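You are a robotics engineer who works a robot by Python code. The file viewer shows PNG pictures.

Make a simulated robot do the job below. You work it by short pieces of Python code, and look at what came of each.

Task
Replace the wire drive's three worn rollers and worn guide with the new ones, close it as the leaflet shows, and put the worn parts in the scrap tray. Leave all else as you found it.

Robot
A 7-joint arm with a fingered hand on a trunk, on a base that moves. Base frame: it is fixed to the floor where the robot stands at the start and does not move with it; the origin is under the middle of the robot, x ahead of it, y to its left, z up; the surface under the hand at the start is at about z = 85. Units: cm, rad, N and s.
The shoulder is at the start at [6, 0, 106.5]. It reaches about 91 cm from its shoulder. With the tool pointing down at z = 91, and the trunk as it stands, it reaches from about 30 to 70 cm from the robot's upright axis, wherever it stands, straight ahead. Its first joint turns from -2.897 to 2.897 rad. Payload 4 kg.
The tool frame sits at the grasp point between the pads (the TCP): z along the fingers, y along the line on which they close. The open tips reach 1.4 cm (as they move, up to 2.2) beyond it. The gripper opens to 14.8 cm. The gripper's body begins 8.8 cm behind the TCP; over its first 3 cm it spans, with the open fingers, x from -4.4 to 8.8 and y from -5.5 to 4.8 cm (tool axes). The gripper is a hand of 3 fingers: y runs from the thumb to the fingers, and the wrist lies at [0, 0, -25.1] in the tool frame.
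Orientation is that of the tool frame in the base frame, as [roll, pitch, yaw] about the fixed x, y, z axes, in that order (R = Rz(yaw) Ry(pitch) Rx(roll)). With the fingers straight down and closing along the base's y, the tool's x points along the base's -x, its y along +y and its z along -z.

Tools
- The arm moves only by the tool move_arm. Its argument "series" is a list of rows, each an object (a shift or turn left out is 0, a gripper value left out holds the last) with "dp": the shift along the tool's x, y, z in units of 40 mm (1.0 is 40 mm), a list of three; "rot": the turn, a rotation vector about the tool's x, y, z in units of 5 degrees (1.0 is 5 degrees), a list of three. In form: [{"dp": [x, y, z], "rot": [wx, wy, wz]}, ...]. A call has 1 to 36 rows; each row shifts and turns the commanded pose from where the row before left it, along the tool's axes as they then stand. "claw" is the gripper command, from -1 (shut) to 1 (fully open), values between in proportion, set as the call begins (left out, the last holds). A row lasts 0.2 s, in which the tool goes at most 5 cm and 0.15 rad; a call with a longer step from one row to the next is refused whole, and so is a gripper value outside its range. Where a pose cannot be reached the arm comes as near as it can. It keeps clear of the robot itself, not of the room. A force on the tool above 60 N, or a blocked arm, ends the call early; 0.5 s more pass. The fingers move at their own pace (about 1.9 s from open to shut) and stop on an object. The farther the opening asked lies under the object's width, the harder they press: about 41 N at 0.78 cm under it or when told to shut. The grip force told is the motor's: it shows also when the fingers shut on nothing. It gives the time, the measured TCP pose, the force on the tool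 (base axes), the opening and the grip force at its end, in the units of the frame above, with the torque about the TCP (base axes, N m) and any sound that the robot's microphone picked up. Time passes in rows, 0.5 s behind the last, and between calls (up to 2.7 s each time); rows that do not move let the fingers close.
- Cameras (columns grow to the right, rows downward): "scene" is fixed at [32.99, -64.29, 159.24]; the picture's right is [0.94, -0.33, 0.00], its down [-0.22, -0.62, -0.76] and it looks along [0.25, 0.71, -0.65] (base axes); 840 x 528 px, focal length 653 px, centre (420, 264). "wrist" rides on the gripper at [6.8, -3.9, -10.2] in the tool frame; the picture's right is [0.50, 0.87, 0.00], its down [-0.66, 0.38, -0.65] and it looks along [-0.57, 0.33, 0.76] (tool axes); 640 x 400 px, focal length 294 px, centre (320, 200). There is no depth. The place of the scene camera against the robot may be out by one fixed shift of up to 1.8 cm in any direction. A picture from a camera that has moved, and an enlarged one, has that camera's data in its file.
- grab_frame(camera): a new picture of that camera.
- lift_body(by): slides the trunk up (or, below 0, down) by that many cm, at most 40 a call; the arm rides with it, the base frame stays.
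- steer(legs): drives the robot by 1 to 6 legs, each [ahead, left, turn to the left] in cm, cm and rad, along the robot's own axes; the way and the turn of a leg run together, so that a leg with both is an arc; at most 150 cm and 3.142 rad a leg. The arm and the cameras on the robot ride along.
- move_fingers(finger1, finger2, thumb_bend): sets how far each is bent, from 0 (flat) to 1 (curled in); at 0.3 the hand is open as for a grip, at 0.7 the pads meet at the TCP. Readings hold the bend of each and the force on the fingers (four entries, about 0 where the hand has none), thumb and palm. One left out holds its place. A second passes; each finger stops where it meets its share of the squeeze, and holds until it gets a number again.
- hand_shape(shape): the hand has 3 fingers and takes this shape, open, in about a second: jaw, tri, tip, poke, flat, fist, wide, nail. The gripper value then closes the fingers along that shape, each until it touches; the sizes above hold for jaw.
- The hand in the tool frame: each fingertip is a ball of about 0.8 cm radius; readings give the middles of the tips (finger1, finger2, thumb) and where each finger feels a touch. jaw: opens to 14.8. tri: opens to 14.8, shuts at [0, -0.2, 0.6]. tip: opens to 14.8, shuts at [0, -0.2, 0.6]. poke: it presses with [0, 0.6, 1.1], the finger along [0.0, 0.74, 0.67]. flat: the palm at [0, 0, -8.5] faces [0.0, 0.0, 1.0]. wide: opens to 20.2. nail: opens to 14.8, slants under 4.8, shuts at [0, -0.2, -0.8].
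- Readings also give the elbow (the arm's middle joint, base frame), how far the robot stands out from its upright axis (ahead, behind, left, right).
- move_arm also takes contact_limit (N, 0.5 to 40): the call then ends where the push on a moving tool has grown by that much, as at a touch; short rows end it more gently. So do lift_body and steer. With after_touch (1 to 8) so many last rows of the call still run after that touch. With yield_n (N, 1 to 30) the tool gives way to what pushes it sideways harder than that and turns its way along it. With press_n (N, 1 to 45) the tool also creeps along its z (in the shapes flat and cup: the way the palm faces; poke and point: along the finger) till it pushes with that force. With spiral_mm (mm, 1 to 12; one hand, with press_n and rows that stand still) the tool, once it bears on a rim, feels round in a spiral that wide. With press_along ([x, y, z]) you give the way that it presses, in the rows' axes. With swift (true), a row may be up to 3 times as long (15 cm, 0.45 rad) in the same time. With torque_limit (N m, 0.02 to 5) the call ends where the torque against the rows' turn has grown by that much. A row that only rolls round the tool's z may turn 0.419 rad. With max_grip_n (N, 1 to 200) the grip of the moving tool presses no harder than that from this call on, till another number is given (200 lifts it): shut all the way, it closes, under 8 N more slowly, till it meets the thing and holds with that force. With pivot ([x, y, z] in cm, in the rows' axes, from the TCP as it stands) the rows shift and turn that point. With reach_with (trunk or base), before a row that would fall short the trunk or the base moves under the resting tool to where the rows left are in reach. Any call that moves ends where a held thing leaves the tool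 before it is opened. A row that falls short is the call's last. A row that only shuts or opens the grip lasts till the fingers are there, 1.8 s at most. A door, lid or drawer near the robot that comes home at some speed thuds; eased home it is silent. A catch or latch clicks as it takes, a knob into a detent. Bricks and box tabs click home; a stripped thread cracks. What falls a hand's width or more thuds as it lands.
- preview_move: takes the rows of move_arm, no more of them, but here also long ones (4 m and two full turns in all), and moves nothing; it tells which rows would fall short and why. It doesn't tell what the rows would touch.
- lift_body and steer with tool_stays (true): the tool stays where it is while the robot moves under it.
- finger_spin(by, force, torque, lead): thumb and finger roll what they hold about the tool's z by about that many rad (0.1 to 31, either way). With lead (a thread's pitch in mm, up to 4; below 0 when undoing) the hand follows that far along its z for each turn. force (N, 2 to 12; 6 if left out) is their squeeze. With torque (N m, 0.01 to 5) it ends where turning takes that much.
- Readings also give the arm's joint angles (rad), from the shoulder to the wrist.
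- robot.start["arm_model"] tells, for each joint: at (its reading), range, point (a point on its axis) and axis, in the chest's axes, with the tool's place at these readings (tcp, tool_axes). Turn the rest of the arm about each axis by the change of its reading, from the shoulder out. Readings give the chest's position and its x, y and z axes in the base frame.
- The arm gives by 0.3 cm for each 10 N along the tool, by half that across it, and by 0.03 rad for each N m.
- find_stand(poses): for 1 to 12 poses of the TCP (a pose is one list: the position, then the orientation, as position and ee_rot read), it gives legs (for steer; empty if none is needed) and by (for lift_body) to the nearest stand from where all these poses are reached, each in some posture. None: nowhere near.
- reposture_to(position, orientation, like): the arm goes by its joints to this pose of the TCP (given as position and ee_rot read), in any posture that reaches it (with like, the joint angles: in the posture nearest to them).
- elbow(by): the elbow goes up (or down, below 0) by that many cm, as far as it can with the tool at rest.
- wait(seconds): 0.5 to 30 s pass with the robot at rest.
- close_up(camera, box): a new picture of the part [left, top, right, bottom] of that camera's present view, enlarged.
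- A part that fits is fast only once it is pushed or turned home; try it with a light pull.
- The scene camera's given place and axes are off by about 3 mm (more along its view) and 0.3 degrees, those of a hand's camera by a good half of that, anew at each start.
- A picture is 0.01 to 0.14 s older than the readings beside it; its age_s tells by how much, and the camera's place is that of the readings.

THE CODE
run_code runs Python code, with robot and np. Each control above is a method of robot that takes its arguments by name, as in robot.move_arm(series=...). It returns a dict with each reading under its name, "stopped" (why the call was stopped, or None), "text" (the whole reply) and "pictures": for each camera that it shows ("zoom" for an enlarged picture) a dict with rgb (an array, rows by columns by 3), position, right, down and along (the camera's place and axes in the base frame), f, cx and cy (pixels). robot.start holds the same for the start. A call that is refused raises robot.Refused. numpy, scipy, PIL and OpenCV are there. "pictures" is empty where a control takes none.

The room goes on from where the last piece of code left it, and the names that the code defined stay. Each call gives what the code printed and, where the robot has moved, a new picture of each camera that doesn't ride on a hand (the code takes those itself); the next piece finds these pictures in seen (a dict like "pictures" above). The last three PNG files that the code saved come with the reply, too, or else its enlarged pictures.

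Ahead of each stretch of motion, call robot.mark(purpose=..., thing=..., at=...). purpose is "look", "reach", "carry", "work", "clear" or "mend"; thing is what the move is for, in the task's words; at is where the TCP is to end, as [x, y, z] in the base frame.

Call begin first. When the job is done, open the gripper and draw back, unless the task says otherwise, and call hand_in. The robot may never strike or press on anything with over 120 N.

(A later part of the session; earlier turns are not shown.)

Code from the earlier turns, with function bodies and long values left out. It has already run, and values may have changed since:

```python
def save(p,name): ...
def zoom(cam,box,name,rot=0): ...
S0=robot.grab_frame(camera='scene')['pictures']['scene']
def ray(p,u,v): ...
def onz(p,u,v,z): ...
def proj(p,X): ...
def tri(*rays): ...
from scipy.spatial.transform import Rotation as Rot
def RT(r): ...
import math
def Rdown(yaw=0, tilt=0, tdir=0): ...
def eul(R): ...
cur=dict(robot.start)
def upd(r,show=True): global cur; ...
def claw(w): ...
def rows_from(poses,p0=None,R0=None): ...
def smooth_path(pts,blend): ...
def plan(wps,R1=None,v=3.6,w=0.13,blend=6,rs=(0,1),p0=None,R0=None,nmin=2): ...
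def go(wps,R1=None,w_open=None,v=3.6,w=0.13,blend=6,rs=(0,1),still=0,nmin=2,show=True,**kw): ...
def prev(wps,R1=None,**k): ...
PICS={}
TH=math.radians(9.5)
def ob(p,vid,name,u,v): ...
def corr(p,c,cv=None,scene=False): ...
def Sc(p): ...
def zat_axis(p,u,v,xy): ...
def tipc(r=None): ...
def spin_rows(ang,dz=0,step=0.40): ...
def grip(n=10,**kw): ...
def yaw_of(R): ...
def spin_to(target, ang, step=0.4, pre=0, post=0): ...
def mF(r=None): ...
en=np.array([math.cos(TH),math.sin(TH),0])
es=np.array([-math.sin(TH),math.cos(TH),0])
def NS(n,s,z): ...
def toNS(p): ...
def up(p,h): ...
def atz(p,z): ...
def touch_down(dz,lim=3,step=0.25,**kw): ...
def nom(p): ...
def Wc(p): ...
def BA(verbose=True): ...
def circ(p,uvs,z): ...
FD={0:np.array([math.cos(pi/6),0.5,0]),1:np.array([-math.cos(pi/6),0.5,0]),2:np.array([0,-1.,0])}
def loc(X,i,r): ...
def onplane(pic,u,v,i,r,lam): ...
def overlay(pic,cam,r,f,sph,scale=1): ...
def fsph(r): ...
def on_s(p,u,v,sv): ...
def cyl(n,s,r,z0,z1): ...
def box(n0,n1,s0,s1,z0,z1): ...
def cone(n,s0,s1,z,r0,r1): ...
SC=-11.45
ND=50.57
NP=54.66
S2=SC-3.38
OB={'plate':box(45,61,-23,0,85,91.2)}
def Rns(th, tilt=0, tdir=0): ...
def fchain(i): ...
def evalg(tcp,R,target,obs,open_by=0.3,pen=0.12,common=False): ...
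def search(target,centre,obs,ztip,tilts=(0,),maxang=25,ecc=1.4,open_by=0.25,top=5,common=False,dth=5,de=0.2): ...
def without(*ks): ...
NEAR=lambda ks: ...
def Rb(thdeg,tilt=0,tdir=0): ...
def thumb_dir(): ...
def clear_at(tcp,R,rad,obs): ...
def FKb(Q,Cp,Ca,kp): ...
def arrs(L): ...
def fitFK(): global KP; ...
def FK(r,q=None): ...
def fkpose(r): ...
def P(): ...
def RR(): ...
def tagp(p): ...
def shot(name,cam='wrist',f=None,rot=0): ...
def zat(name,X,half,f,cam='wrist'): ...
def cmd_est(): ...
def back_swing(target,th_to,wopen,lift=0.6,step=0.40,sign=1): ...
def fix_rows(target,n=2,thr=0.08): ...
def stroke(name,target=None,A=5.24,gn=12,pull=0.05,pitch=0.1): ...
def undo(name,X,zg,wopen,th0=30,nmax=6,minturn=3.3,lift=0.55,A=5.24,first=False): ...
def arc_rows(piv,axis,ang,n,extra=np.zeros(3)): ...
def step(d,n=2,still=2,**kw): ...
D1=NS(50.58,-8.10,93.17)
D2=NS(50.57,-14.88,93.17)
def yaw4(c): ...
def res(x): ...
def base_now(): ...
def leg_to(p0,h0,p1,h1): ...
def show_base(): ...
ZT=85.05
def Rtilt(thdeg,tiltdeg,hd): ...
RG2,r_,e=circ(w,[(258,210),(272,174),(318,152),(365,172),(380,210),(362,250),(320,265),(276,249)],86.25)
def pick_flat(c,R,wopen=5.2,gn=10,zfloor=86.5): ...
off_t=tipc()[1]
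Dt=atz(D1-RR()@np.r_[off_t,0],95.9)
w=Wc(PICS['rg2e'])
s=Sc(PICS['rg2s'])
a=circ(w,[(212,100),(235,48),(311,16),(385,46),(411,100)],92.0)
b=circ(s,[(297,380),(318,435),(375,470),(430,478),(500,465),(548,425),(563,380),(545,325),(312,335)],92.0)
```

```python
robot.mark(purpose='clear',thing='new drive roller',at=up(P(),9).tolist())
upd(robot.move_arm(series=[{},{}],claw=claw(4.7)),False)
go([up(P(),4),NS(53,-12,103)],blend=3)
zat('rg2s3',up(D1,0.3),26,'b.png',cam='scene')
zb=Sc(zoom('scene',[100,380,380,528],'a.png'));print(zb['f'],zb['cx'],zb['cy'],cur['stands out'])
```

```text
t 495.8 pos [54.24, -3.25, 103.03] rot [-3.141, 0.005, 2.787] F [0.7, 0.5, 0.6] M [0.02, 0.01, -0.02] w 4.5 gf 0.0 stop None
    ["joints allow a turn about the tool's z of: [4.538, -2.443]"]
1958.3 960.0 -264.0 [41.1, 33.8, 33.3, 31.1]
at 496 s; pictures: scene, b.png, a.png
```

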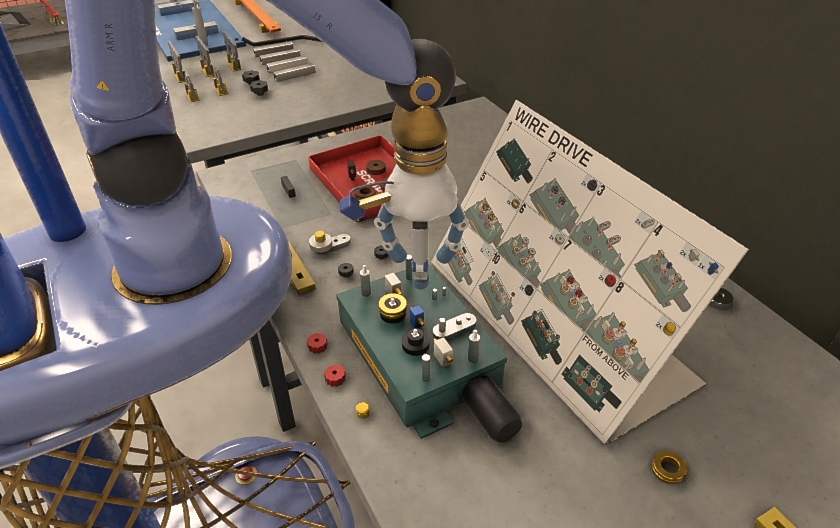

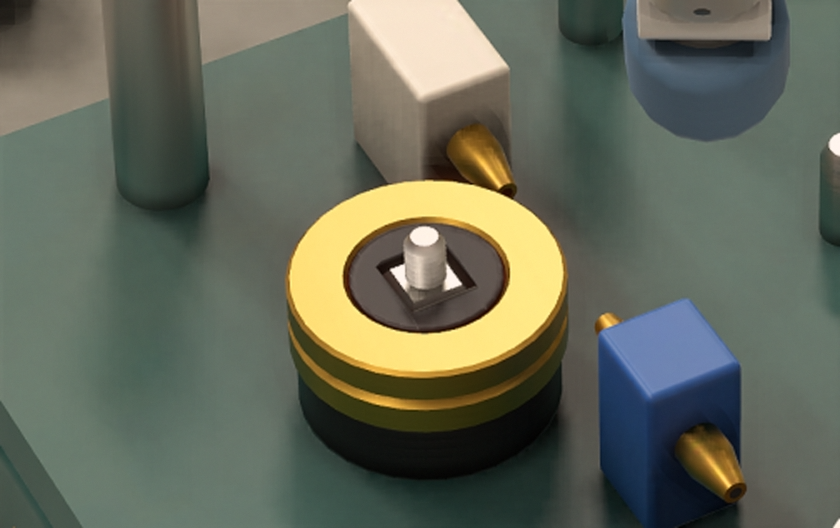

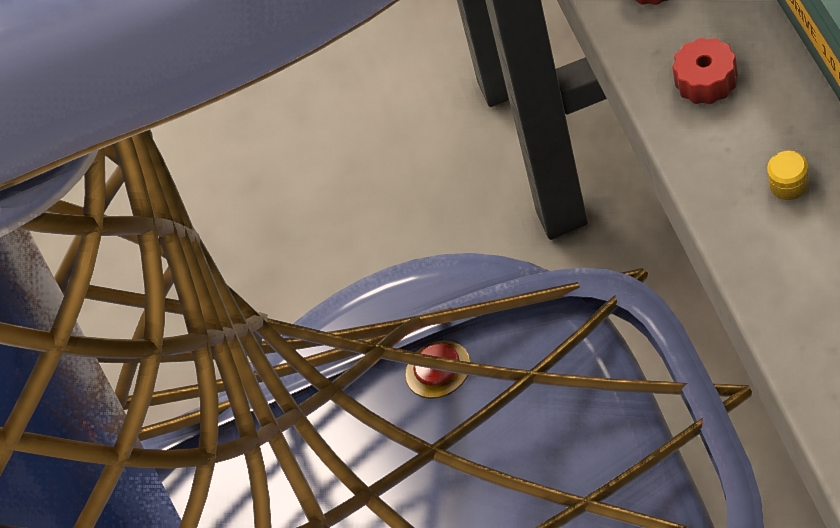

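```python
bp=toNS(np.r_[base_now()[0],0])
for nm,uv in (('front',(762,500)),('frontL',(700,360)),('corner',(660,292)),('left rail',(560,270)),('fender',(450,253)),('fender back',(300,318)),('body front',(700,490)),('body corner',(610,305)),('spike',(750,390))):
    print(nm,[(toNS(onz(zb,*uv,zz))-bp)[:2].round(1).tolist() for zz in (10,20,30,40)])
print('leg foot',[toNS(onz(zb,*uv,0)).round(1) for uv in ((550,238),(586,224),(540,215),(490,106))],'crossbar',[toNS(onz(zb,585,100,zz)).round(1) for zz in (15,20,25)])
S=Sc(S0)
BL=onz(S,432,264,ZT);BR=onz(S,605,443,ZT);e=(BR-BL)/np.linalg.norm(BR-BL)
for B_,uv in ((BL,(516,100)),(BR,(748,249))):
    o,d=ray(S,*uv);t=((B_-o)@e)/(d@e);print('leaflet',toNS(B_),toNS(o+t*d))
print('foot',toNS(onz(S,706,383,ZT)),'ring1',toNS(onz(S,670,463,ZT+1.2)),'rackR',toNS(onz(S,774,505,ZT+1.25)))
zg=Sc(zoom('scene',[690,272,760,320],'a.png'))
print(FK(cur)[2][1],FK(cur)[2][3],cur['elbow'])
```

```text
front [[26.9, -0.5], [25.4, -5.6], [23.8, -10.7], [22.2, -15.9]]
frontL [[27.5, 13.4], [25.8, 7.3], [24.2, 1.3], [22.6, -4.8]]
corner [[27.0, 21.2], [25.4, 14.6], [23.8, 8.0], [22.2, 1.4]]
left rail [[20.1, 27.5], [19.0, 20.4], [17.9, 13.4], [16.7, 6.4]]
fender [[12.2, 33.8], [11.6, 26.3], [11.0, 18.9], [10.4, 11.4]]
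fender back [[-1.1, 33.6], [-0.8, 26.1], [-0.5, 18.7], [-0.2, 11.3]]
body front [[22.9, 2.7], [21.6, -2.7], [20.3, -8.0], [19.0, -13.3]]
body corner [[22.7, 22.0], [21.4, 15.4], [20.1, 8.7], [18.8, 2.1]]
spike [[30.0, 8.8], [28.2, 3.1], [26.4, -2.7], [24.6, -8.4]]
leg foot [array([40.5, 46.7,  0. ]), array([44. , 46.5,  0. ]), array([40.5, 49.6,  0. ]), array([40.5, 64.5,  0. ])] crossbar [array([46.6, 48.5, 15. ]), array([45.8, 44.4, 20. ]), array([44.9, 40.3, 25. ])]
leaflet [64.375  4.854 85.05 ] [ 79.218   5.683 111.484]
leaflet [ 66.695 -36.712  85.05 ] [ 82.03  -35.856 110.971]
foot [ 85.728 -35.91   85.05 ] ring1 [ 71.131 -43.316  86.25 ] rackR [ 77.75  -53.304  86.3  ]
[ 23.237  12.289 115.367] [ 28.447   2.418 147.281] [28.37, 2.69, 147.41]
at 496 s; pictures: a.png
```

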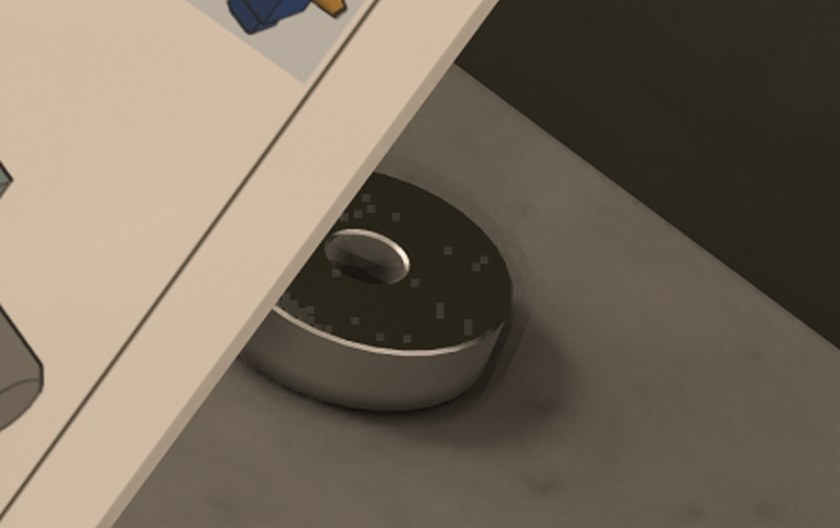

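```python
GR=onz(zg,367,256,86.25);print('grey',toNS(GR),circ(zg,[(275,303),(330,338),(405,353),(470,342),(512,290),(470,215),(378,172)],86.25)[1:])
OB['G']=box(51.93,53.37,SC-0.8,SC+0.75,91.2,94.07)
for k in ('G1','G2'): pass
def scan(centre,obs,zt,eccs,top=4,open_by=0.3):
    out=[]
    tgt=cyl(centre[0],centre[1],2.0,zt-0.85,zt+0.36)
    for th in range(0,360,3):
        for dn,ds in eccs:
            e=evalg(np.array([centre[0]+dn,centre[1]+ds,zt+0.6]),Rns(math.radians(th)),tgt,obs,open_by,common=True)
            if e: out.append((round(e[0][0],2),e[0][1],th,dn,ds))
    out.sort(key=lambda x:-x[0]);print(zt,out[:top]);return out
obs=NEAR(without('D2','hub2','boss2','stud2','P2','C1','C2','R1','R2','P1','axle1','arm1'))
for zt in (93.05,93.3,93.5,93.7): scan((ND,S2),obs,zt,[(0,0)])
for zt in (93.05,93.4): scan((ND,S2),obs,zt,[(a,b) for a in (-0.6,-0.3,0,0.3,0.6) for b in (-0.6,-0.3,0,0.3,0.6)])
print('P2')
obs=NEAR(without('P2','axle2','C1','C2','R1','R2','P1','axle1','arm1'))
for zt in (93.05,93.5,93.8,94.0,94.2,94.4): scan((NP+0.05,S2-0.05),obs,zt,[(0,0)],top=6)
```

```text
grey [100.193 -24.856  86.25 ] (1.9657744224111364, np.float64(0.04901743112800139))
93.05 [(np.float64(-0.23), 'axle2/f2', 342, 0, 0), (np.float64(-0.26), 'axle2/f0', 102, 0, 0), (np.float64(-0.26), 'axle2/f1', 222, 0, 0), (np.float64(-0.26), 'axle2/f1', 258, 0, 0)]
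93.3 [(np.float64(-0.16), 'noz2/f0', 99, 0, 0), (np.float64(-0.16), 'noz2/f1', 219, 0, 0), (np.float64(-0.16), 'noz2/f2', 339, 0, 0), (np.float64(-0.19), 'nozc2/f1', 261, 0, 0)]
93.5 [(np.float64(-0.04), 'noz2/f0', 99, 0, 0), (np.float64(-0.04), 'noz2/f1', 219, 0, 0), (np.float64(-0.04), 'noz2/f2', 339, 0, 0), (np.float64(-0.06), 'nozc2/f1', 261, 0, 0)]
93.7 [(np.float64(0.06), 'axle2/f2', 339, 0, 0), (np.float64(0.03), 'noz2/f0', 96, 0, 0), (np.float64(0.03), 'noz2/f1', 216, 0, 0), (np.float64(0.03), 'noz2/f2', 336, 0, 0)]
93.05 [(np.float64(-0.13), 'noz2/f0', 96, 0, 0.3), (np.float64(-0.14), 'axle2/f2', 30, 0.3, -0.6), (np.float64(-0.14), 'axle2/f0', 150, 0.3, -0.6), (np.float64(-0.14), 'axle2/f1', 270, 0.3, -0.6)]
93.4 [(np.float64(-0.04), 'axle2/f0', 93, 0.3, 0.3), (np.float64(-0.04), 'axle2/f1', 267, 0.3, -0.3), (np.float64(-0.05), 'nozc2/f1', 270, 0, -0.6), (np.float64(-0.07), 'axle2/f2', 24, 0.6, 0)]
P2
93.05 [(np.float64(-0.74), 'nozc2/f1', 27, 0, 0), (np.float64(-0.74), 'noz2/f1', 93, 0, 0), (np.float64(-0.74), 'nozc2/f2', 147, 0, 0), (np.float64(-0.74), 'noz2/f2', 213, 0, 0), (np.float64(-0.74), 'nozc2/f0', 267, 0, 0), (np.float64(-0.74), 'noz2/f0', 333, 0, 0)]
93.5 [(np.float64(-0.35), 'G2/f2', 216, 0, 0), (np.float64(-0.4), 'D2/f2', 144, 0, 0), (np.float64(-0.46), 'G/f1', 24, 0, 0), (np.float64(-0.46), 'G2/f1', 96, 0, 0), (np.float64(-0.46), 'G/f0', 264, 0, 0), (np.float64(-0.46), 'G2/f0', 336, 0, 0)]
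93.8 [(np.float64(-0.25), 'D2/f2', 144, 0, 0), (np.float64(-0.25), 'G2/f2', 216, 0, 0), (np.float64(-0.3), 'D2/f1', 93, 0, 0), (np.float64(-0.3), 'D2/f2', 213, 0, 0), (np.float64(-0.3), 'D2/f0', 333, 0, 0), (np.float64(-0.31), 'G/f2', 141, 0, 0)]
94.0 [(np.float64(-0.12), 'G/f2', 144, 0, 0), (np.float64(-0.14), 'G2/f1', 93, 0, 0), (np.float64(-0.14), 'D2/f2', 213, 0, 0), (np.float64(-0.14), 'G2/f2', 216, 0, 0), (np.float64(-0.14), 'G2/f0', 333, 0, 0), (np.float64(-0.17), 'D2/f1', 27, 0, 0)]
94.2 [(np.float64(0.04), 'D2/f2', 213, 0, 0), (np.float64(0.02), 'D2/f1', 27, 0, 0), (np.float64(0.02), 'D2/f2', 147, 0, 0), (np.float64(0.02), 'D2/f0', 267, 0, 0), (np.float64(-0.0), 'D2/f1', 90, 0, 0), (np.float64(-0.0), 'D2/f2', 210, 0, 0)]
94.4 [(np.float64(0.19), 'D2/f1', 90, 0, 0), (np.float64(0.19), 'G/f2', 147, 0, 0), (np.float64(0.19), 'D2/f2', 210, 0, 0), (np.float64(0.19), 'D2/f0', 330, 0, 0), (np.float64(0.18), 'D2/f1', 30, 0, 0), (np.float64(0.18), 'D2/f1', 33, 0, 0)]
at 496 s; pictures: none, as the robot has not moved
```

```python
p,h=base_now();way=[NS(13.5,0,0)[:2],NS(13.5,-37,0)[:2],NS(20,-45,0)[:2]];legs=[]
for q in way: legs.append(leg_to(p,h,q,TH));p,h=q,TH
print(legs)
RG1=NS(71.13,-43.32,86.25)
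robot.mark(purpose='reach',thing='new drive roller at the right',at=atz(RG1,86.5).tolist())
r=upd(robot.steer(legs=legs));show_base();print(cur['stands out'])
p=shot('look3',f='a.png',rot=180)
```

```text
[[-5.353898027880426, -8.365211166368805, 0.0011672268238900052], [1.7763568394002505e-15, -37.0, 0.0], [6.5, -7.999999999999993, 0.0]]
t 500.4 pos [63.9, -55.42, 103.17] rot [-3.14, 0.007, 2.782] F [0.0, 0.9, -0.2] M [-0.04, -0.06, 0.01] w 4.5 gf 0.1 stop None
base ns [ 19.965 -44.404] heading -0.13 odo [27.23, -40.91, 0.166] chest z 115.35 TCP [ 53.971 -65.154 103.12 ] read [ 53.877 -65.206 103.17 ]
[41.0, 34.1, 33.4, 29.4]
at 500 s; pictures: scene, a.png
```

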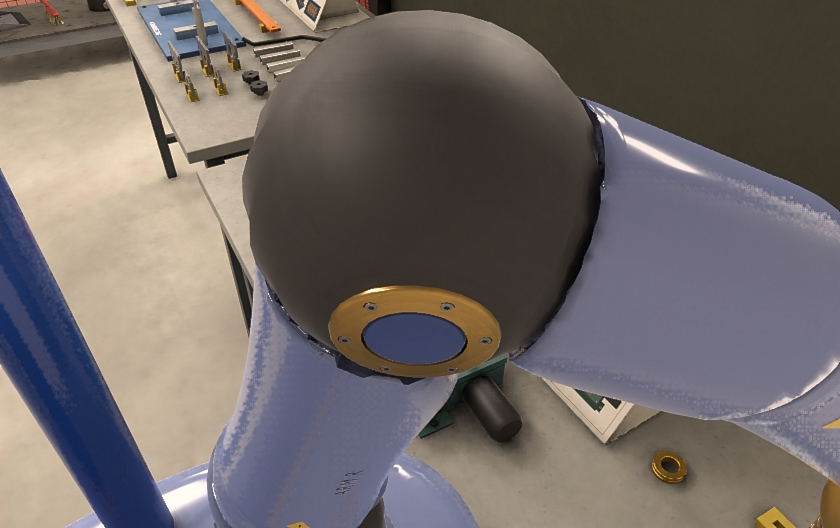

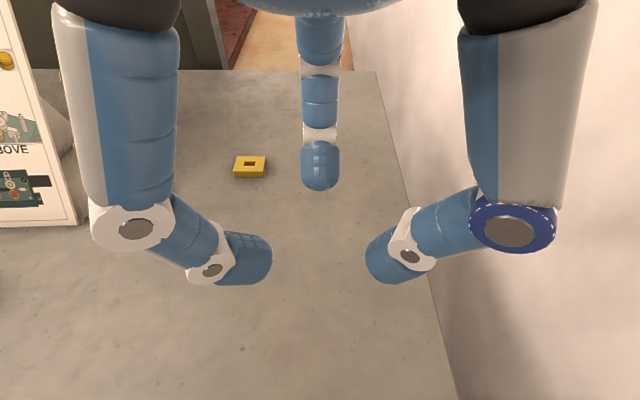

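```python
go([atz(RG1+es*-3,96),atz(RG1,89.6)],Rb(272),w_open=5.0,blend=5,rs=(0,0.7),still=1);show_base()
z=zat('rg1a',RG1,70,'a.png');print(proj(Wc(z),RG1))
p=shot('look4',f='b.png',rot=180)
```

```text
t 503.5 pos [77.3, -30.89, 89.67] rot [3.141, -0.002, -2.942] F [0.5, 0.1, -0.5] M [0.04, 0.01, -0.02] w 4.84 gf 0.0 stop None
    ["joints allow a turn about the tool's z of: [5.411, -2.269]"]
base ns [ 19.871 -44.601] heading -0.13 odo [27.23, -40.91, 0.166] chest z 115.45 TCP [ 71.079 -43.292  89.639] read [ 71.142 -43.225  89.67 ]
[322.511 202.29 ]
at 503 s; pictures: scene, a.png, b.png
```

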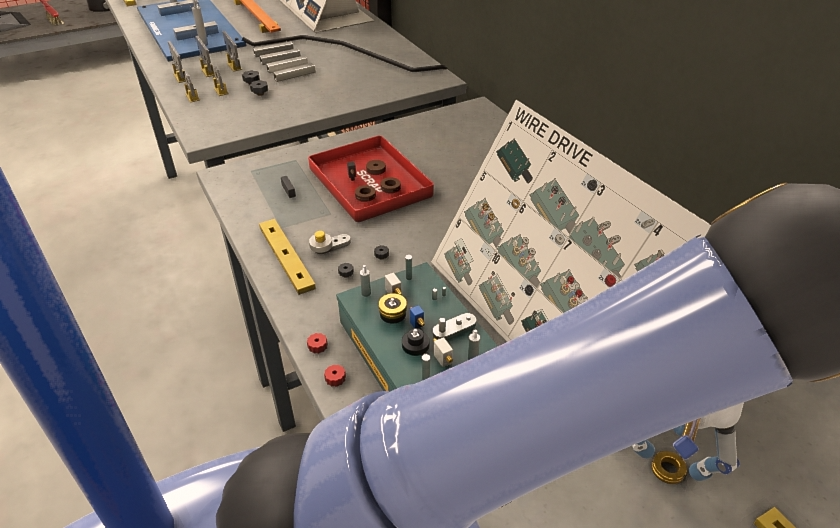

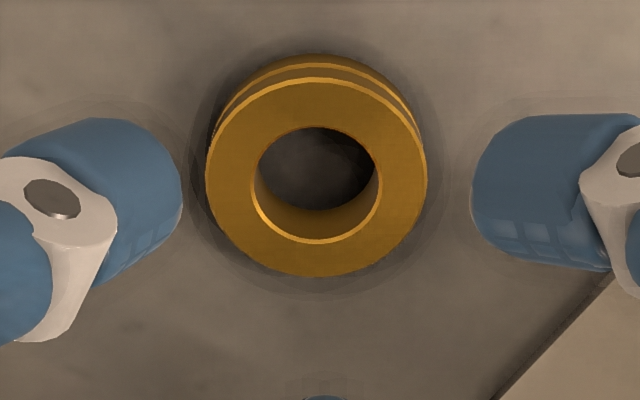

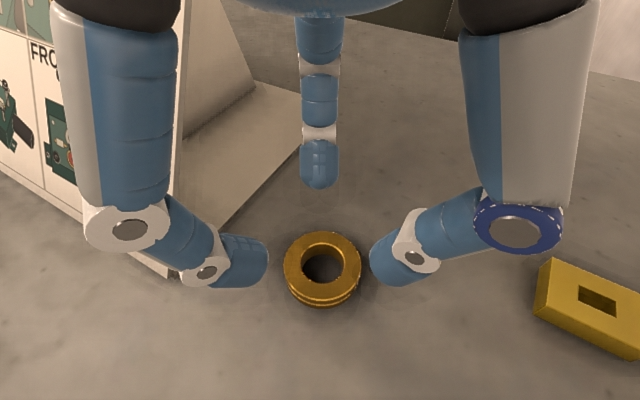

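```python
w=Wc(PICS['rg1a']);RG1,r_,e=circ(w,[(251,186),(268,146),(316,126),(364,146),(382,186),(364,226),(316,244),(268,226)],86.25);print(toNS(RG1),r_,e)
def pick_flat(c,R,wopen=5.0,gn=10,zfloor=86.5):
    go([atz(c,88.2),atz(c,zfloor+0.45)],R,w_open=wopen,v=0.9,blend=0.8,nmin=3,show=False)
    r=touch_down(0.8,1.2,step=0.13);print('at',toNS(P()))
    r=upd(robot.move_arm(series=[{'dp':[0,0,-0.02/4]},{}],claw=-1,max_grip_n=gn));print(toNS(P()),toNS(tipc()[0]),tipc()[1:],cur['fingertips'],cur['finger forces'])
pick_flat(RG1,Rb(272))
robot.mark(purpose='carry',thing='new drive roller',at=atz(D2,94.0).tolist())
off_t=tipc()[1];Dt=atz(NS(50.55,-14.88,0)-Rb(339)@np.r_[off_t,0],95.7)
go([atz(P(),92),NS(58,-38,100.5),atz(Dt,101),Dt],Rb(339),blend=5,rs=(0.2,0.85),still=1);show_base()
print(toNS(tipc()[0]),tipc()[1:],cur['fingertips'])
z=zat('rg1e',up(P(),-1.3),70,'a.png');zat('rg1s',up(D2,0.8),26,'b.png',cam='scene')
```

```text
[ 70.952 -43.564  86.25 ] 1.1750290894343103 0.012273093199447027
t 506.8 pos [77.27, -31.1, 86.59] rot [3.141, 0.0, -2.942] F [-0.1, -1.3, 2.0] M [0.01, 0.0, 0.02] w 4.92 gf 0.1 stop stopped in row 6: the force on the tool changed by as much as was asked; the commanded pose now lies on the row's line, as far along as the tool got
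    ['touch: [-, [-2.78, 1.62, 1.53], -]', "joints allow a turn about the tool's z of: [5.411, -2.269]", "stopped in row 6: the force on the tool changed by as much as was asked; the commanded pose now lies on the row's line, as far along as the tool got"]
at [ 71.012 -43.497  86.592]
t 508.2 pos [77.29, -31.13, 86.59] rot [3.141, -0.002, -2.942] F [-0.8, 0.3, -0.2] M [0.0, -0.04, -0.02] w 3.41 gf 10.0 stop None
    ['touch: [[1.97, 0.97, 0.64], [-1.59, 1.09, 0.58], [-0.07, -1.83, 0.62]]', "joints allow a turn about the tool's z of: [5.411, -2.269]"]
[ 71.001 -43.519  86.589] [ 70.882 -43.424  85.993] (array([0.114, 0.099]), np.float64(2.495560408550039)) [[2.29, 1.32, 0.57], [-2.09, 1.27, 0.61], [-0.07, -2.39, 0.61]] [8.3, 8.0, 0.0, 0.0, 8.6, 0.1]
t 512.9 pos [52.19, -6.5, 95.82] rot [-3.138, 0.003, -1.77] F [1.0, 0.3, -1.9] M [-0.03, 0.04, 0.01] w 3.42 gf 10.4 stop None
    ['touch: [[1.97, 0.99, 0.58], [-1.61, 1.1, 0.55], [-0.04, -1.91, 0.55]]', "joints allow a turn about the tool's z of: [5.76, -2.094]"]
base ns [ 19.863 -44.59 ] heading -0.14 odo [27.23, -40.91, 0.166] chest z 115.45 TCP [ 50.403 -15.066  95.789] read [ 50.401 -15.025  95.82 ]
[ 50.28  -15.176  95.202] (array([0.148, 0.077]), np.float64(2.476745092950819)) [[2.29, 1.32, 0.57], [-2.07, 1.18, 0.58], [-0.07, -2.39, 0.61]]
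at 513 s; pictures: scene, a.png, b.png
```

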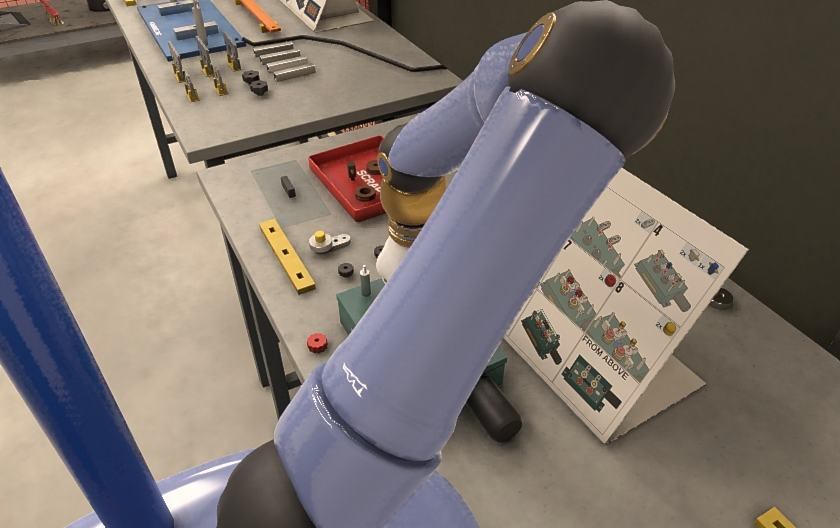

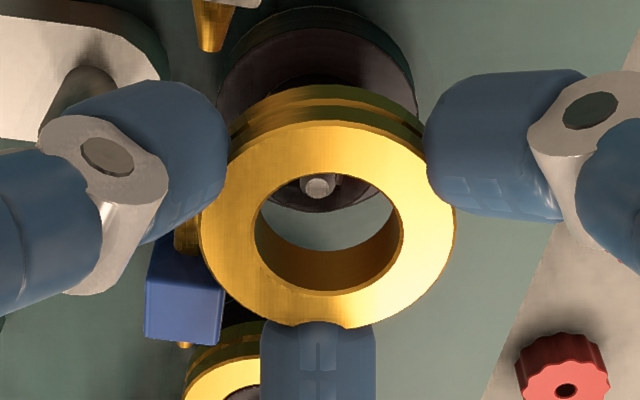

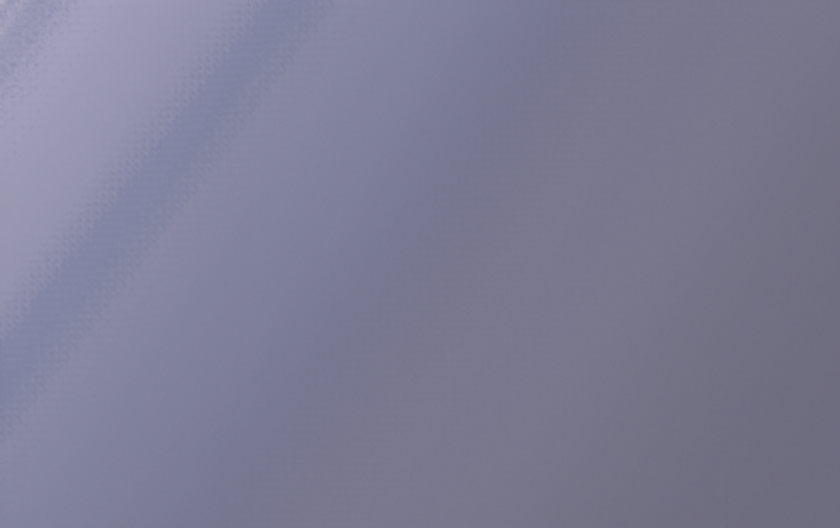

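```python
def circ_r(p,uvs,rad,z0):
    zs=[z0,z0+0.3];rs=[circ(p,uvs,z)[1] for z in zs];z=zs[0]+(rad-rs[0])/(rs[1]-rs[0])*0.3;return circ(p,uvs,z)
w=Wc(PICS['rg1e'])
a=circ_r(w,[(251,232),(272,189),(327,171),(383,191),(404,235),(382,278),(327,296),(271,277)],1.175,95.5);print('ring',toNS(a[0]),a[1:],toNS(PICS['rg1e']['tcp']))
h_=circ(w,[(218,108),(243,55),(316,25),(390,55),(416,108)],92.03);print('hub',toNS(h_[0]),h_[1:],'stud',toNS(onz(w,318,187,94.05)))
```

```text
ring [ 50.352 -15.183  95.63 ] (1.174999999999774, np.float64(0.0189432422914102)) [ 50.486 -15.088  95.786]
hub [ 50.513 -15.139  92.03 ] (1.8253735585268664, np.float64(0.008352773181862672)) stud [ 50.47  -15.031  94.05 ]
at 513 s; pictures: none, as the robot has not moved
```

```python
step(NS(0.14,0.09,-0.6),2,0)
r=touch_down(P()[2]-93.95,3,step=0.18);print(toNS(P()),toNS(tipc()[0]),cur.get('touch'))
z=zat('rg1f',up(P(),-1.0),70,'a.png')
```

```text
P [ 50.611 -14.922  95.118] c [ 50.472 -14.95   94.594] F [-0.444 -0.838 -0.9  ] M [0.023 0.016 0.   ] w 3.45 ff [9.3, 9.4, 9.5] tips [[2.29, 1.32, 0.57], [-2.13, 1.33, 0.39], [-0.07, -2.39, 0.61]] tz [0.62, 0.54, 0.54] None
t 515.5 pos [52.52, -6.29, 93.88] rot [-3.138, 0.003, -1.77] F [-0.1, -0.1, -0.4] M [0.06, 0.02, 0.01] w 3.45 gf 9.8 stop None
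    ['touch: [[1.92, 1.08, 0.61], [-1.61, 1.0, 0.47], [-0.04, -1.9, 0.62]]', "joints allow a turn about the tool's z of: [5.934, -2.094]"]
[ 50.69  -14.947  93.884] [ 50.57  -15.069  93.317] [[1.92, 1.08, 0.61], [-1.61, 1.0, 0.47], [-0.04, -1.9, 0.62]]
at 515 s; pictures: scene, a.png
```

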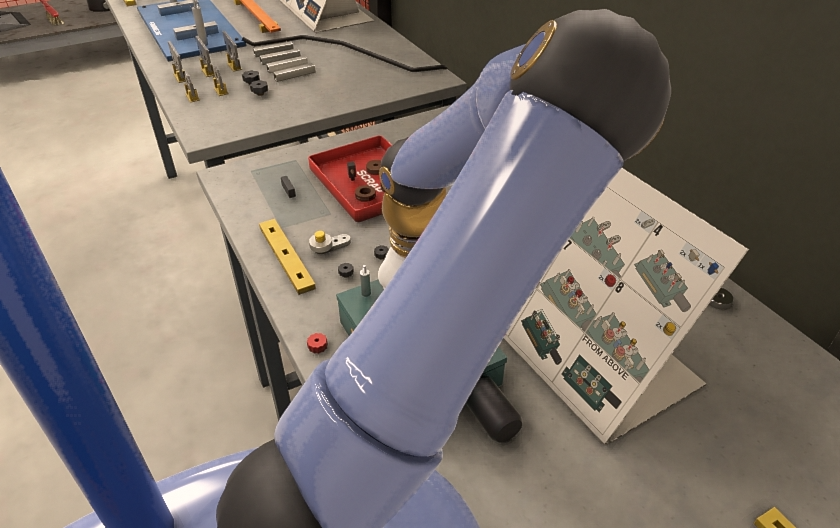

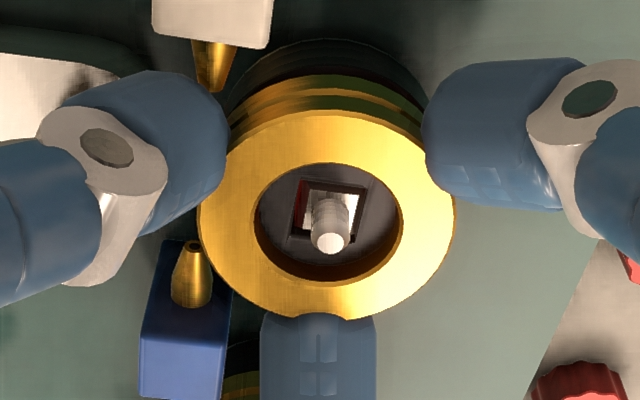

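```python
robot.mark(purpose='clear',thing='new drive roller',at=up(P(),4).tolist())
upd(robot.move_arm(series=[{},{}],claw=claw(4.35)))
z=zat('rg1g',up(P(),-1.0),70,'a.png')
go([up(P(),4.5)],v=2)
z=zat('rg1h',NS(51,-13,93),70,'b.png')
```

```text
t 516.8 pos [52.51, -6.28, 93.91] rot [-3.138, 0.003, -1.77] F [0.1, 0.8, 0.2] M [-0.02, 0.01, 0.04] w 4.24 gf 0.1 stop None
    ['mean force: [-0.07, 0.23, -0.38]', "joints allow a turn about the tool's z of: [5.934, -2.094]"]
t 518.0 pos [52.38, -6.18, 98.29] rot [-3.137, 0.003, -1.77] F [0.7, 0.8, 0.2] M [0.0, -0.01, 0.02] w 4.26 gf 0.0 stop None
    ["joints allow a turn about the tool's z of: [5.76, -2.094]"]
at 518 s; pictures: scene, a.png, b.png
```

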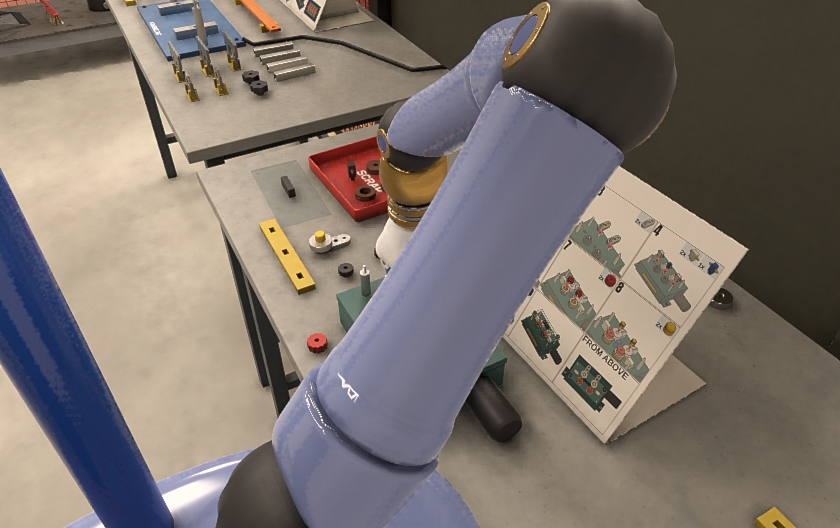

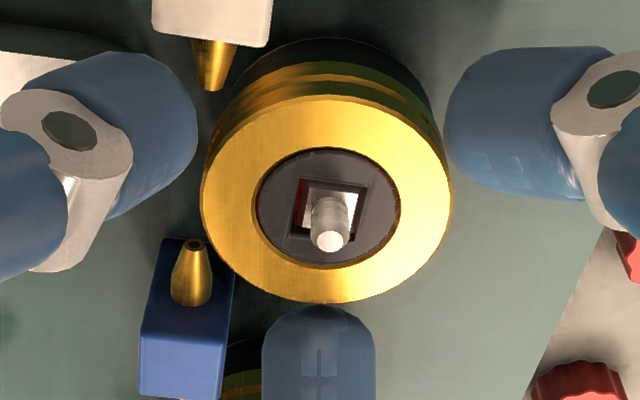

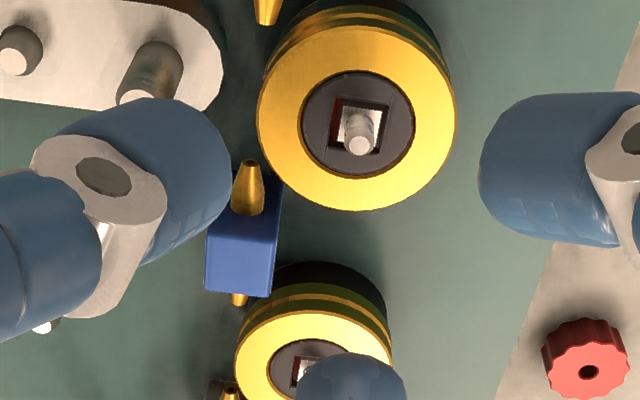

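```python
l4=Wc(PICS['look4']);l3=Wc(PICS['look3'])
print('strut foot',toNS(onz(l4,256,85,ZT+0.3)),toNS(onz(l4,183,125,ZT+0.3)),'plate edge',toNS(onz(l4,297,152,ZT)),toNS(onz(l4,222,225,ZT)),'BR',toNS(onz(l4,172,277,ZT)))
print('table back',toNS(onz(l3,240,70,ZT)),toNS(onz(l3,374,71,ZT)),toNS(onz(l3,440,330,ZT)),'holder',toNS(onz(l3,250,163,ZT+1.25)),toNS(onz(l3,234,170,ZT+1.25)),toNS(onz(l3,266,156,ZT+1.25)))
LB=np.array([66.7,-36.7,85.05]);LT=np.array([82.0,-35.9,111.0]);LL=np.array([64.4,4.85,85.05])
gu,gv=np.meshgrid(np.linspace(0,1,40),np.linspace(0,1,42))
LEAF=(LB+gu.reshape(-1,1)*(LT-LB)+gv.reshape(-1,1)*(LL-LB))
STR=np.array([[78.5+(85.5-78.5)*u-0.055*(sv+36),sv,105-20*u] for u in np.linspace(0,1,25) for sv in np.linspace(-29,0,20)])
LEAF=np.r_[LEAF,STR]
from scipy.spatial import cKDTree
LT_=cKDTree(LEAF)
Tns=np.array([en,es,[0,0,1]])
def body_clear(p,R,elbow):
    # p,R,elbow in the base frame
    wr=p+R@[0,0,-25.1];parts={'fore':[(elbow+(wr-elbow)*f,5.3-1.0*f) for f in np.linspace(0,1,16)],'hand':[(p+R@[0,0,-z],r) for z,r in ((21,4.3),(17,4.3),(14,5),(11.5,5.8))],
      'cam':[(p+R@np.array([7.5,-4.3,-11.2]),3.0)],'fing':[(p+R@np.array(x),1.5) for x in ((5.5,2,-3),(-5.5,2,-3),(5.5,2,-7),(-5.5,2,-7),(0,-4,-4))]}
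    return {k:round(min(LT_.query(Tns@c)[0]-r for c,r in v),1) for k,v in parts.items()}
def elbow_for(p,R,sw=0):
    sh=FK(cur)[2][1];wr=p+R@[0,0,-25.1];d=np.linalg.norm(wr-sh);a,b=33.85,32.55
    if d>a+b: return None,d
    u=(wr-sh)/d;x=(a*a-b*b+d*d)/(2*d);hh=math.sqrt(a*a-x*x);v=np.array([0,0,1.])-u*u[2];v/=np.linalg.norm(v)
    return sh+u*x+hh*(v*math.cos(sw)+np.cross(u,v)*math.sin(sw)),d
GR=NS(100.2,-24.86,86.25)
for tl in (48,52,56,60):
    for h_ in (46,52,58):
        R=Rb(h_,math.radians(tl),math.radians(h_));p=up(GR,0.6)-R@np.array([0,0.3,0.6])
        e,d=elbow_for(p,R);print(tl,h_,'wrist',toNS(p+R@[0,0,-25.1]).round(1),'d %.1f'%d,e is not None and body_clear(p,R,e))
print(cur['joint angles'])
```

```text
strut foot [ 70.525 -47.336  85.35 ] [ 74.498 -49.747  85.35 ] plate edge [ 72.918 -43.755  85.05 ] [ 80.994 -45.344  85.05 ] BR [ 89.301 -46.762  85.05 ]
table back [ 54.953 -72.561  85.05 ] [ 55.006 -60.261  85.05 ] [106.396 -40.279  85.05 ] holder [ 64.32  -72.868  86.3  ] [ 65.263 -74.801  86.3  ] [ 63.413 -71.007  86.3  ]
48 46 wrist [ 87.1 -38.5 104.3] d 62.6 {'fore': np.float64(-1.2), 'hand': 6.2, 'cam': 17.6, 'fing': 6.6}
48 52 wrist [ 88.6 -39.8 104.3] d 63.9 {'fore': np.float64(-0.2), 'hand': 7.0, 'cam': 18.4, 'fing': 6.7}
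48 58 wrist [ 90.2 -40.9 104.3] d 65.4 {'fore': np.float64(0.8), 'hand': 7.8, 'cam': 19.2, 'fing': 6.9}
52 46 wrist [ 86.3 -39.3 102.9] d 61.9 {'fore': np.float64(-0.6), 'hand': 5.8, 'cam': 17.1, 'fing': 6.3}
52 52 wrist [ 87.8 -40.7 102.9] d 63.4 {'fore': np.float64(0.6), 'hand': 6.6, 'cam': 18.0, 'fing': 6.4}
52 58 wrist [ 89.6 -41.9 102.9] d 65.0 {'fore': np.float64(1.7), 'hand': 7.5, 'cam': 18.9, 'fing': 6.6}
56 46 wrist [ 85.5 -40.1 101.5] d 61.5 {'fore': np.float64(0.1), 'hand': 5.3, 'cam': 16.7, 'fing': 6.0}
56 52 wrist [ 87.2 -41.5 101.5] d 63.0 {'fore': np.float64(1.3), 'hand': 6.2, 'cam': 17.6, 'fing': 6.1}
56 58 wrist [ 89.  -42.8 101.5] d 64.7 {'fore': np.float64(2.4), 'hand': 7.1, 'cam': 18.5, 'fing': 6.3}
60 46 wrist [ 84.8 -40.8 100. ] d 61.1 {'fore': np.float64(0.6), 'hand': 4.9, 'cam': 16.2, 'fing': 5.7}
60 52 wrist [ 86.6 -42.3 100. ] d 62.7 {'fore': np.float64(2.0), 'hand': 5.8, 'cam': 17.2, 'fing': 5.8}
60 58 wrist [ 88.5 -43.6 100. ] d 64.5 {'fore': np.float64(3.1), 'hand': 6.8, 'cam': 18.2, 'fing': 6.0}
[0.026, 0.644, 1.136, 2.093, -0.773, 0.904, -1.22]
at 518 s; pictures: none, as the robot has not moved
```

```python
fl=lambda u,v:(639-u,399-v)
print('strut foot',toNS(onz(l4,*fl(256,85),ZT+0.3)),toNS(onz(l4,*fl(183,125),ZT+0.3)),'plate edge',toNS(onz(l4,*fl(297,152),ZT)),toNS(onz(l4,*fl(222,225),ZT)),'BR',toNS(onz(l4,*fl(172,277),ZT)))
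print('table back',toNS(onz(l3,*fl(240,70),ZT)),toNS(onz(l3,*fl(374,71),ZT)),toNS(onz(l3,*fl(440,330),ZT)),'holder',toNS(onz(l3,*fl(234,170),ZT+1.25)),toNS(onz(l3,*fl(266,156),ZT+1.25)))
def plan2(wps,Rfun,v=3.6,w=0.145,blend=6,nmin=2):
    pts=smooth_path([P()]+list(wps),blend);s=np.r_[0,np.cumsum(np.linalg.norm(np.diff(pts,axis=0),axis=1))];L=max(s[-1],1e-6)
    for n in range(nmin,400):
        k=min(2.5,n/2);sp=np.minimum(1,np.minimum((np.arange(n)+0.75)/k,(n-np.arange(n)-0.25)/k));u=np.cumsum(sp)/sp.sum()
        Rs=[RR()]+[Rfun(x) for x in u]
        if np.max(np.diff(np.r_[0,u]))*L<=v and max(Rot.from_matrix(a.T@b).magnitude() for a,b in zip(Rs[:-1],Rs[1:]))<=w: break
    return [(np.array([np.interp(ui*L,s,pts[:,j]) for j in range(3)]),R) for ui,R in zip(u,Rs[1:])]
def run(poses,show=True,still=0,**kw):
    rows=rows_from(poses)+[{}]*still
    while rows:
        r=upd(robot.move_arm(series=rows[:36],**kw),show);rows=rows[36:]
        if r['stopped']: break
    return r
HD=math.radians(58);th0=thumb_dir();A_=NS(66,-53,101)
ps=plan2([atz(P(),103.5),NS(58,-45,103.5),A_],lambda u:Rb(th0+(58-th0)*u),w=0.149,blend=5)
print(len(ps),robot.preview_move(series=rows_from(ps)[:36])['text'])
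```

```text
strut foot [ 84.264 -27.827  85.35 ] [ 75.994 -26.96   85.35 ] plate edge [ 78.453 -36.722  85.05 ] [ 70.383 -36.746  85.05 ] BR [ 66.444 -36.914  85.05 ]
table back [106.018 -48.832  85.05 ] [105.798 -76.44   85.05 ] [ 54.875 -76.304  85.05 ] holder [ 74.737 -53.886  86.3  ] [ 77.591 -57.792  86.3  ]
35 every row is in reach
fingertips at the last pose, as now bent (base frame): [[75.9, -43.7, 100.4], [71.1, -41.7, 100.4], [75.2, -38.6, 100.4]]
at 518 s; pictures: scene
```

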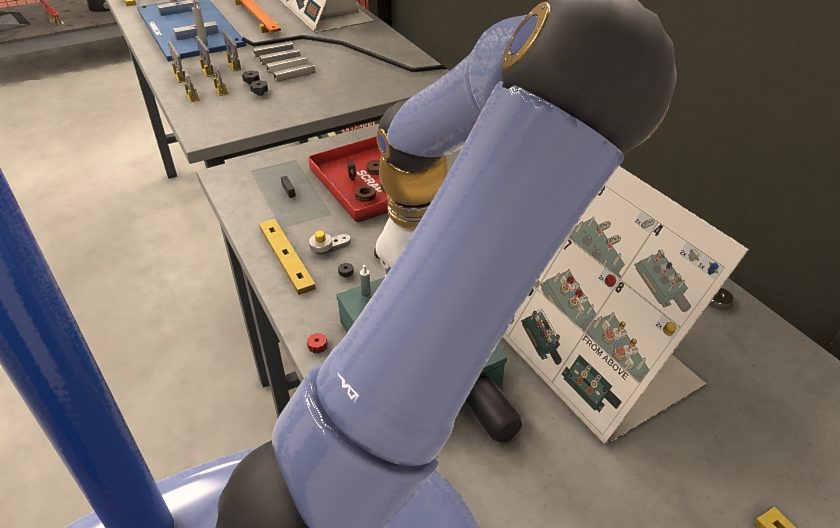

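```python
robot.mark(purpose='reach',thing='new pressure roller behind the leaflet',at=up(GR,1.0).tolist())
run(ps);show_base()
upd(robot.hand_shape(shape='poke'));print(cur['fingertips'],cur['joint angles'],toNS(np.array(cur['elbow'])))
p=shot('poke1',f='a.png',rot=180)
zoom('scene',[600,330,840,528],'b.png')
Rf=Rb(58,math.radians(60),HD);eh=NS(math.cos(HD),math.sin(HD),0)
B_=atz(GR-eh*24,93);ps=plan2([atz(NS(76,-51,0),98),B_],lambda u:Rb(58,math.radians(60)*u,HD))
ps2=plan([atz(GR,91),atz(GR,87.3)],Rf,p0=ps[-1][0],R0=ps[-1][1])
print(len(ps),len(ps2),robot.preview_move(series=rows_from(ps+ps2)[:36])['text'])
```

```text
t 525.6 pos [74.07, -41.4, 101.0] rot [-3.14, 0.003, -0.39] F [-0.4, 0.0, 0.9] M [0.04, 0.0, 0.02] w 4.27 gf 0.0 stop None
    ["joints allow a turn about the tool's z of: [1.047, -5.934]"]
base ns [ 19.873 -44.592] heading -0.14 odo [27.23, -40.91, 0.166] chest z 115.5 TCP [ 66.178 -53.014 100.975] read [ 66.221 -53.057 101.   ]
t 527.2 pos [74.06, -41.4, 101.01] rot [-3.14, 0.003, -0.39] F [0.4, -0.8, -0.2] M [0.02, 0.04, -0.03] w 0.02 gf 0.0 stop None
[[1.66, 0.95, -3.0], [-1.52, 0.82, -3.0], [0.01, 0.45, 0.52]] [0.429, 0.368, 0.269, 1.974, -0.127, 0.817, 2.033] [ 40.467 -50.4   145.36 ]
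10 10 every row is in reach
fingertips at the last pose, as now bent (base frame): [[103.3, -11.5, 87.9], [100.4, -10.3, 87.9], [103.1, -7.9, 86.5]]
at 527 s; pictures: scene, a.png, b.png
```

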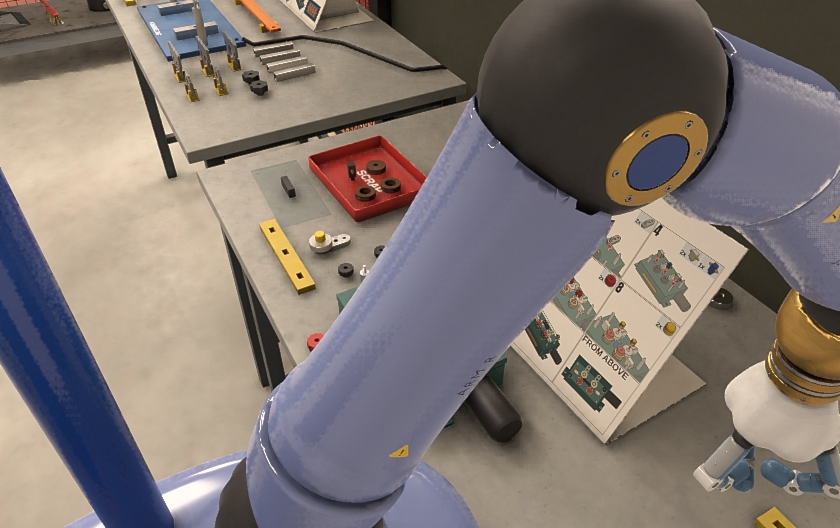

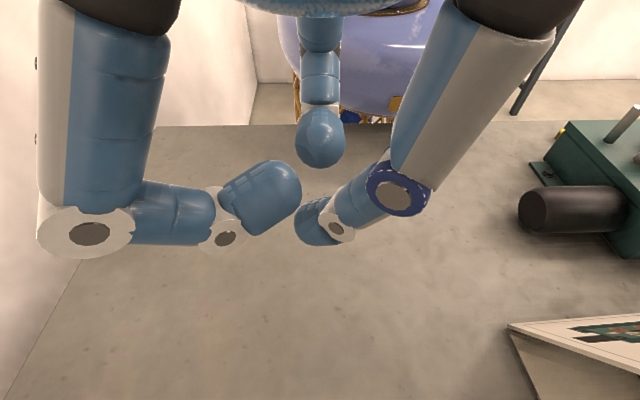

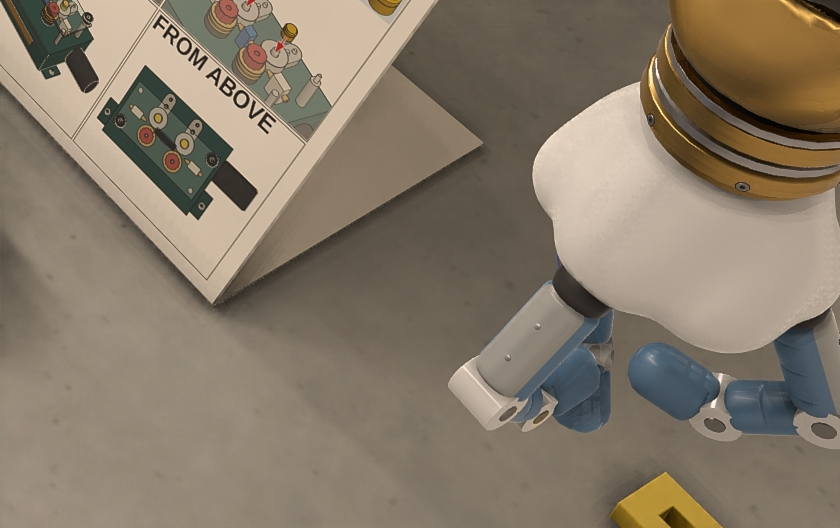

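```python
w=Wc(PICS['poke1'])
def tool_pt(pic,u,v,i,lam):
    o,d=ray(pic,u,v);p,R=pic['tcp'],pic['R'];o=R.T@(o-p);d=R.T@d;e=FD[i];l=np.array([-e[1],e[0],0]);t=(lam-o@l)/(d@l);X=o+t*d;return np.array([X@e,X[2]])
pip=tool_pt(w,*fl(88,233),0,-1.15);dip=tool_pt(w,*fl(226,238),0,-1.0);print('f1 PIP',pip,'DIP',dip)
print('thumb PIP',tool_pt(w,*fl(392,194),2,1.2),'DIP',tool_pt(w,*fl(337,228),2,1.0))
w=Wc(PICS['look4']);print('open 4.84: PIP',tool_pt(w,*fl(127,229),0,-1.15),'DIP',tool_pt(w,*fl(205,272),0,-1.0))
for tl in (50,54,57,60):
    c,s_=math.cos(math.radians(tl)),math.sin(math.radians(tl))
    print(tl,[round((0.52-q[1])*c-(q[0]*0.5-0.45)*s_-r+0.8+1.0,2) for q,r in ((pip,1.35),(dip,1.1))],'palm',round((0.52+10)*c-(5.3-0.45)*s_+0.8+1.0,2))
```

```text
f1 PIP [ 6.359 -4.848] DIP [ 3.832 -2.54 ]
thumb PIP [ 2.955 -4.263] DIP [ 1.346 -1.315]
open 4.84: PIP [ 5.724 -4.545] DIP [ 4.843 -1.308]
50 [np.float64(1.81), np.float64(1.54)] palm 4.85
54 [np.float64(1.4), np.float64(1.31)] palm 4.06
57 [np.float64(1.08), np.float64(1.14)] palm 3.46
60 [np.float64(0.77), np.float64(0.96)] palm 2.86
at 527 s; pictures: none, as the robot has not moved
```

```python
HD=math.radians(59);TL=math.radians(57);Rf=Rb(59,TL,HD);eh=NS(math.cos(HD),math.sin(HD),0)
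B_=atz(GR-eh*24,93.5);C_=atz(GR-eh*7,90.5)
def Rfun(u):
    f=min(1,u/0.62);f=f*f*(3-2*f) if False else f
    return Rb(58+f,TL*f,HD)
ps=plan2([NS(76,-51,98),B_,C_],Rfun,v=3.0,blend=7)
for q,R in ps[::2]:
    e,d=elbow_for(q,R);print(toNS(q).round(1),'d %.1f'%d,body_clear(q,R,e))
print(len(ps),robot.preview_move(series=rows_from(ps)[:36])['text'])
run(ps,still=1);show_base()
print('elbow',toNS(np.array(cur['elbow'])),body_clear(P(),RR(),np.array(cur['elbow'])),cur['joint angles'])
p=shot('poke2',f='a.png',rot=180);z=zat('gr1',GR,60,'b.png');print(proj(Wc(z),GR))
```

```text
[ 67.  -52.8 100.8] d 42.9 {'fore': np.float64(23.5), 'hand': 16.1, 'cam': 15.6, 'fing': 14.1}
[ 71.7 -51.8  99.3] d 45.3 {'fore': np.float64(23.5), 'hand': 14.7, 'cam': 15.7, 'fing': 12.2}
[ 77.  -50.2  97.5] d 48.1 {'fore': np.float64(23.4), 'hand': 13.4, 'cam': 16.3, 'fing': 11.1}
[ 82.2 -48.1  95.7] d 51.0 {'fore': np.float64(23.0), 'hand': 12.4, 'cam': 17.2, 'fing': 10.5}
[ 86.8 -45.   93.9] d 54.0 {'fore': np.float64(21.8), 'hand': 11.7, 'cam': 18.1, 'fing': 9.9}
[ 90.6 -40.7  92.6] d 56.5 {'fore': np.float64(17.8), 'hand': 10.1, 'cam': 17.5, 'fing': 9.9}
[ 93.6 -35.8  91.5] d 58.6 {'fore': np.float64(12.8), 'hand': 9.0, 'cam': 16.9, 'fing': 6.6}
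[ 96.1 -31.6  90.7] d 60.7 {'fore': np.float64(8.7), 'hand': 8.7, 'cam': 17.8, 'fing': 5.2}
16 every row is in reach
fingertips at the last pose, as now bent (base frame): [[100.8, -17.9, 91.3], [97.9, -16.7, 91.3], [100.5, -14.4, 89.8]]
t 530.9 pos [100.47, -14.57, 90.29] rot [-2.151, -0.002, -0.377] F [0.3, -0.2, -0.1] M [0.01, -0.02, 0.0] w 0.02 gf 0.1 stop None
    ["joints allow a turn about the tool's z of: [1.745, -5.236]"]
base ns [ 19.85  -44.608] heading -0.14 odo [27.23, -40.91, 0.166] chest z 115.6 TCP [ 96.668 -31.06   90.354] read [ 96.687 -30.953  90.29 ]
elbow [ 57.516 -56.123 118.77 ] {'fore': np.float64(9.7), 'hand': 8.6, 'cam': 18.2, 'fing': 5.4} [0.419, 1.398, 0.777, 1.026, 0.384, 0.572, 1.454]
[321.927 202.739]
at 531 s; pictures: scene, a.png, b.png
```

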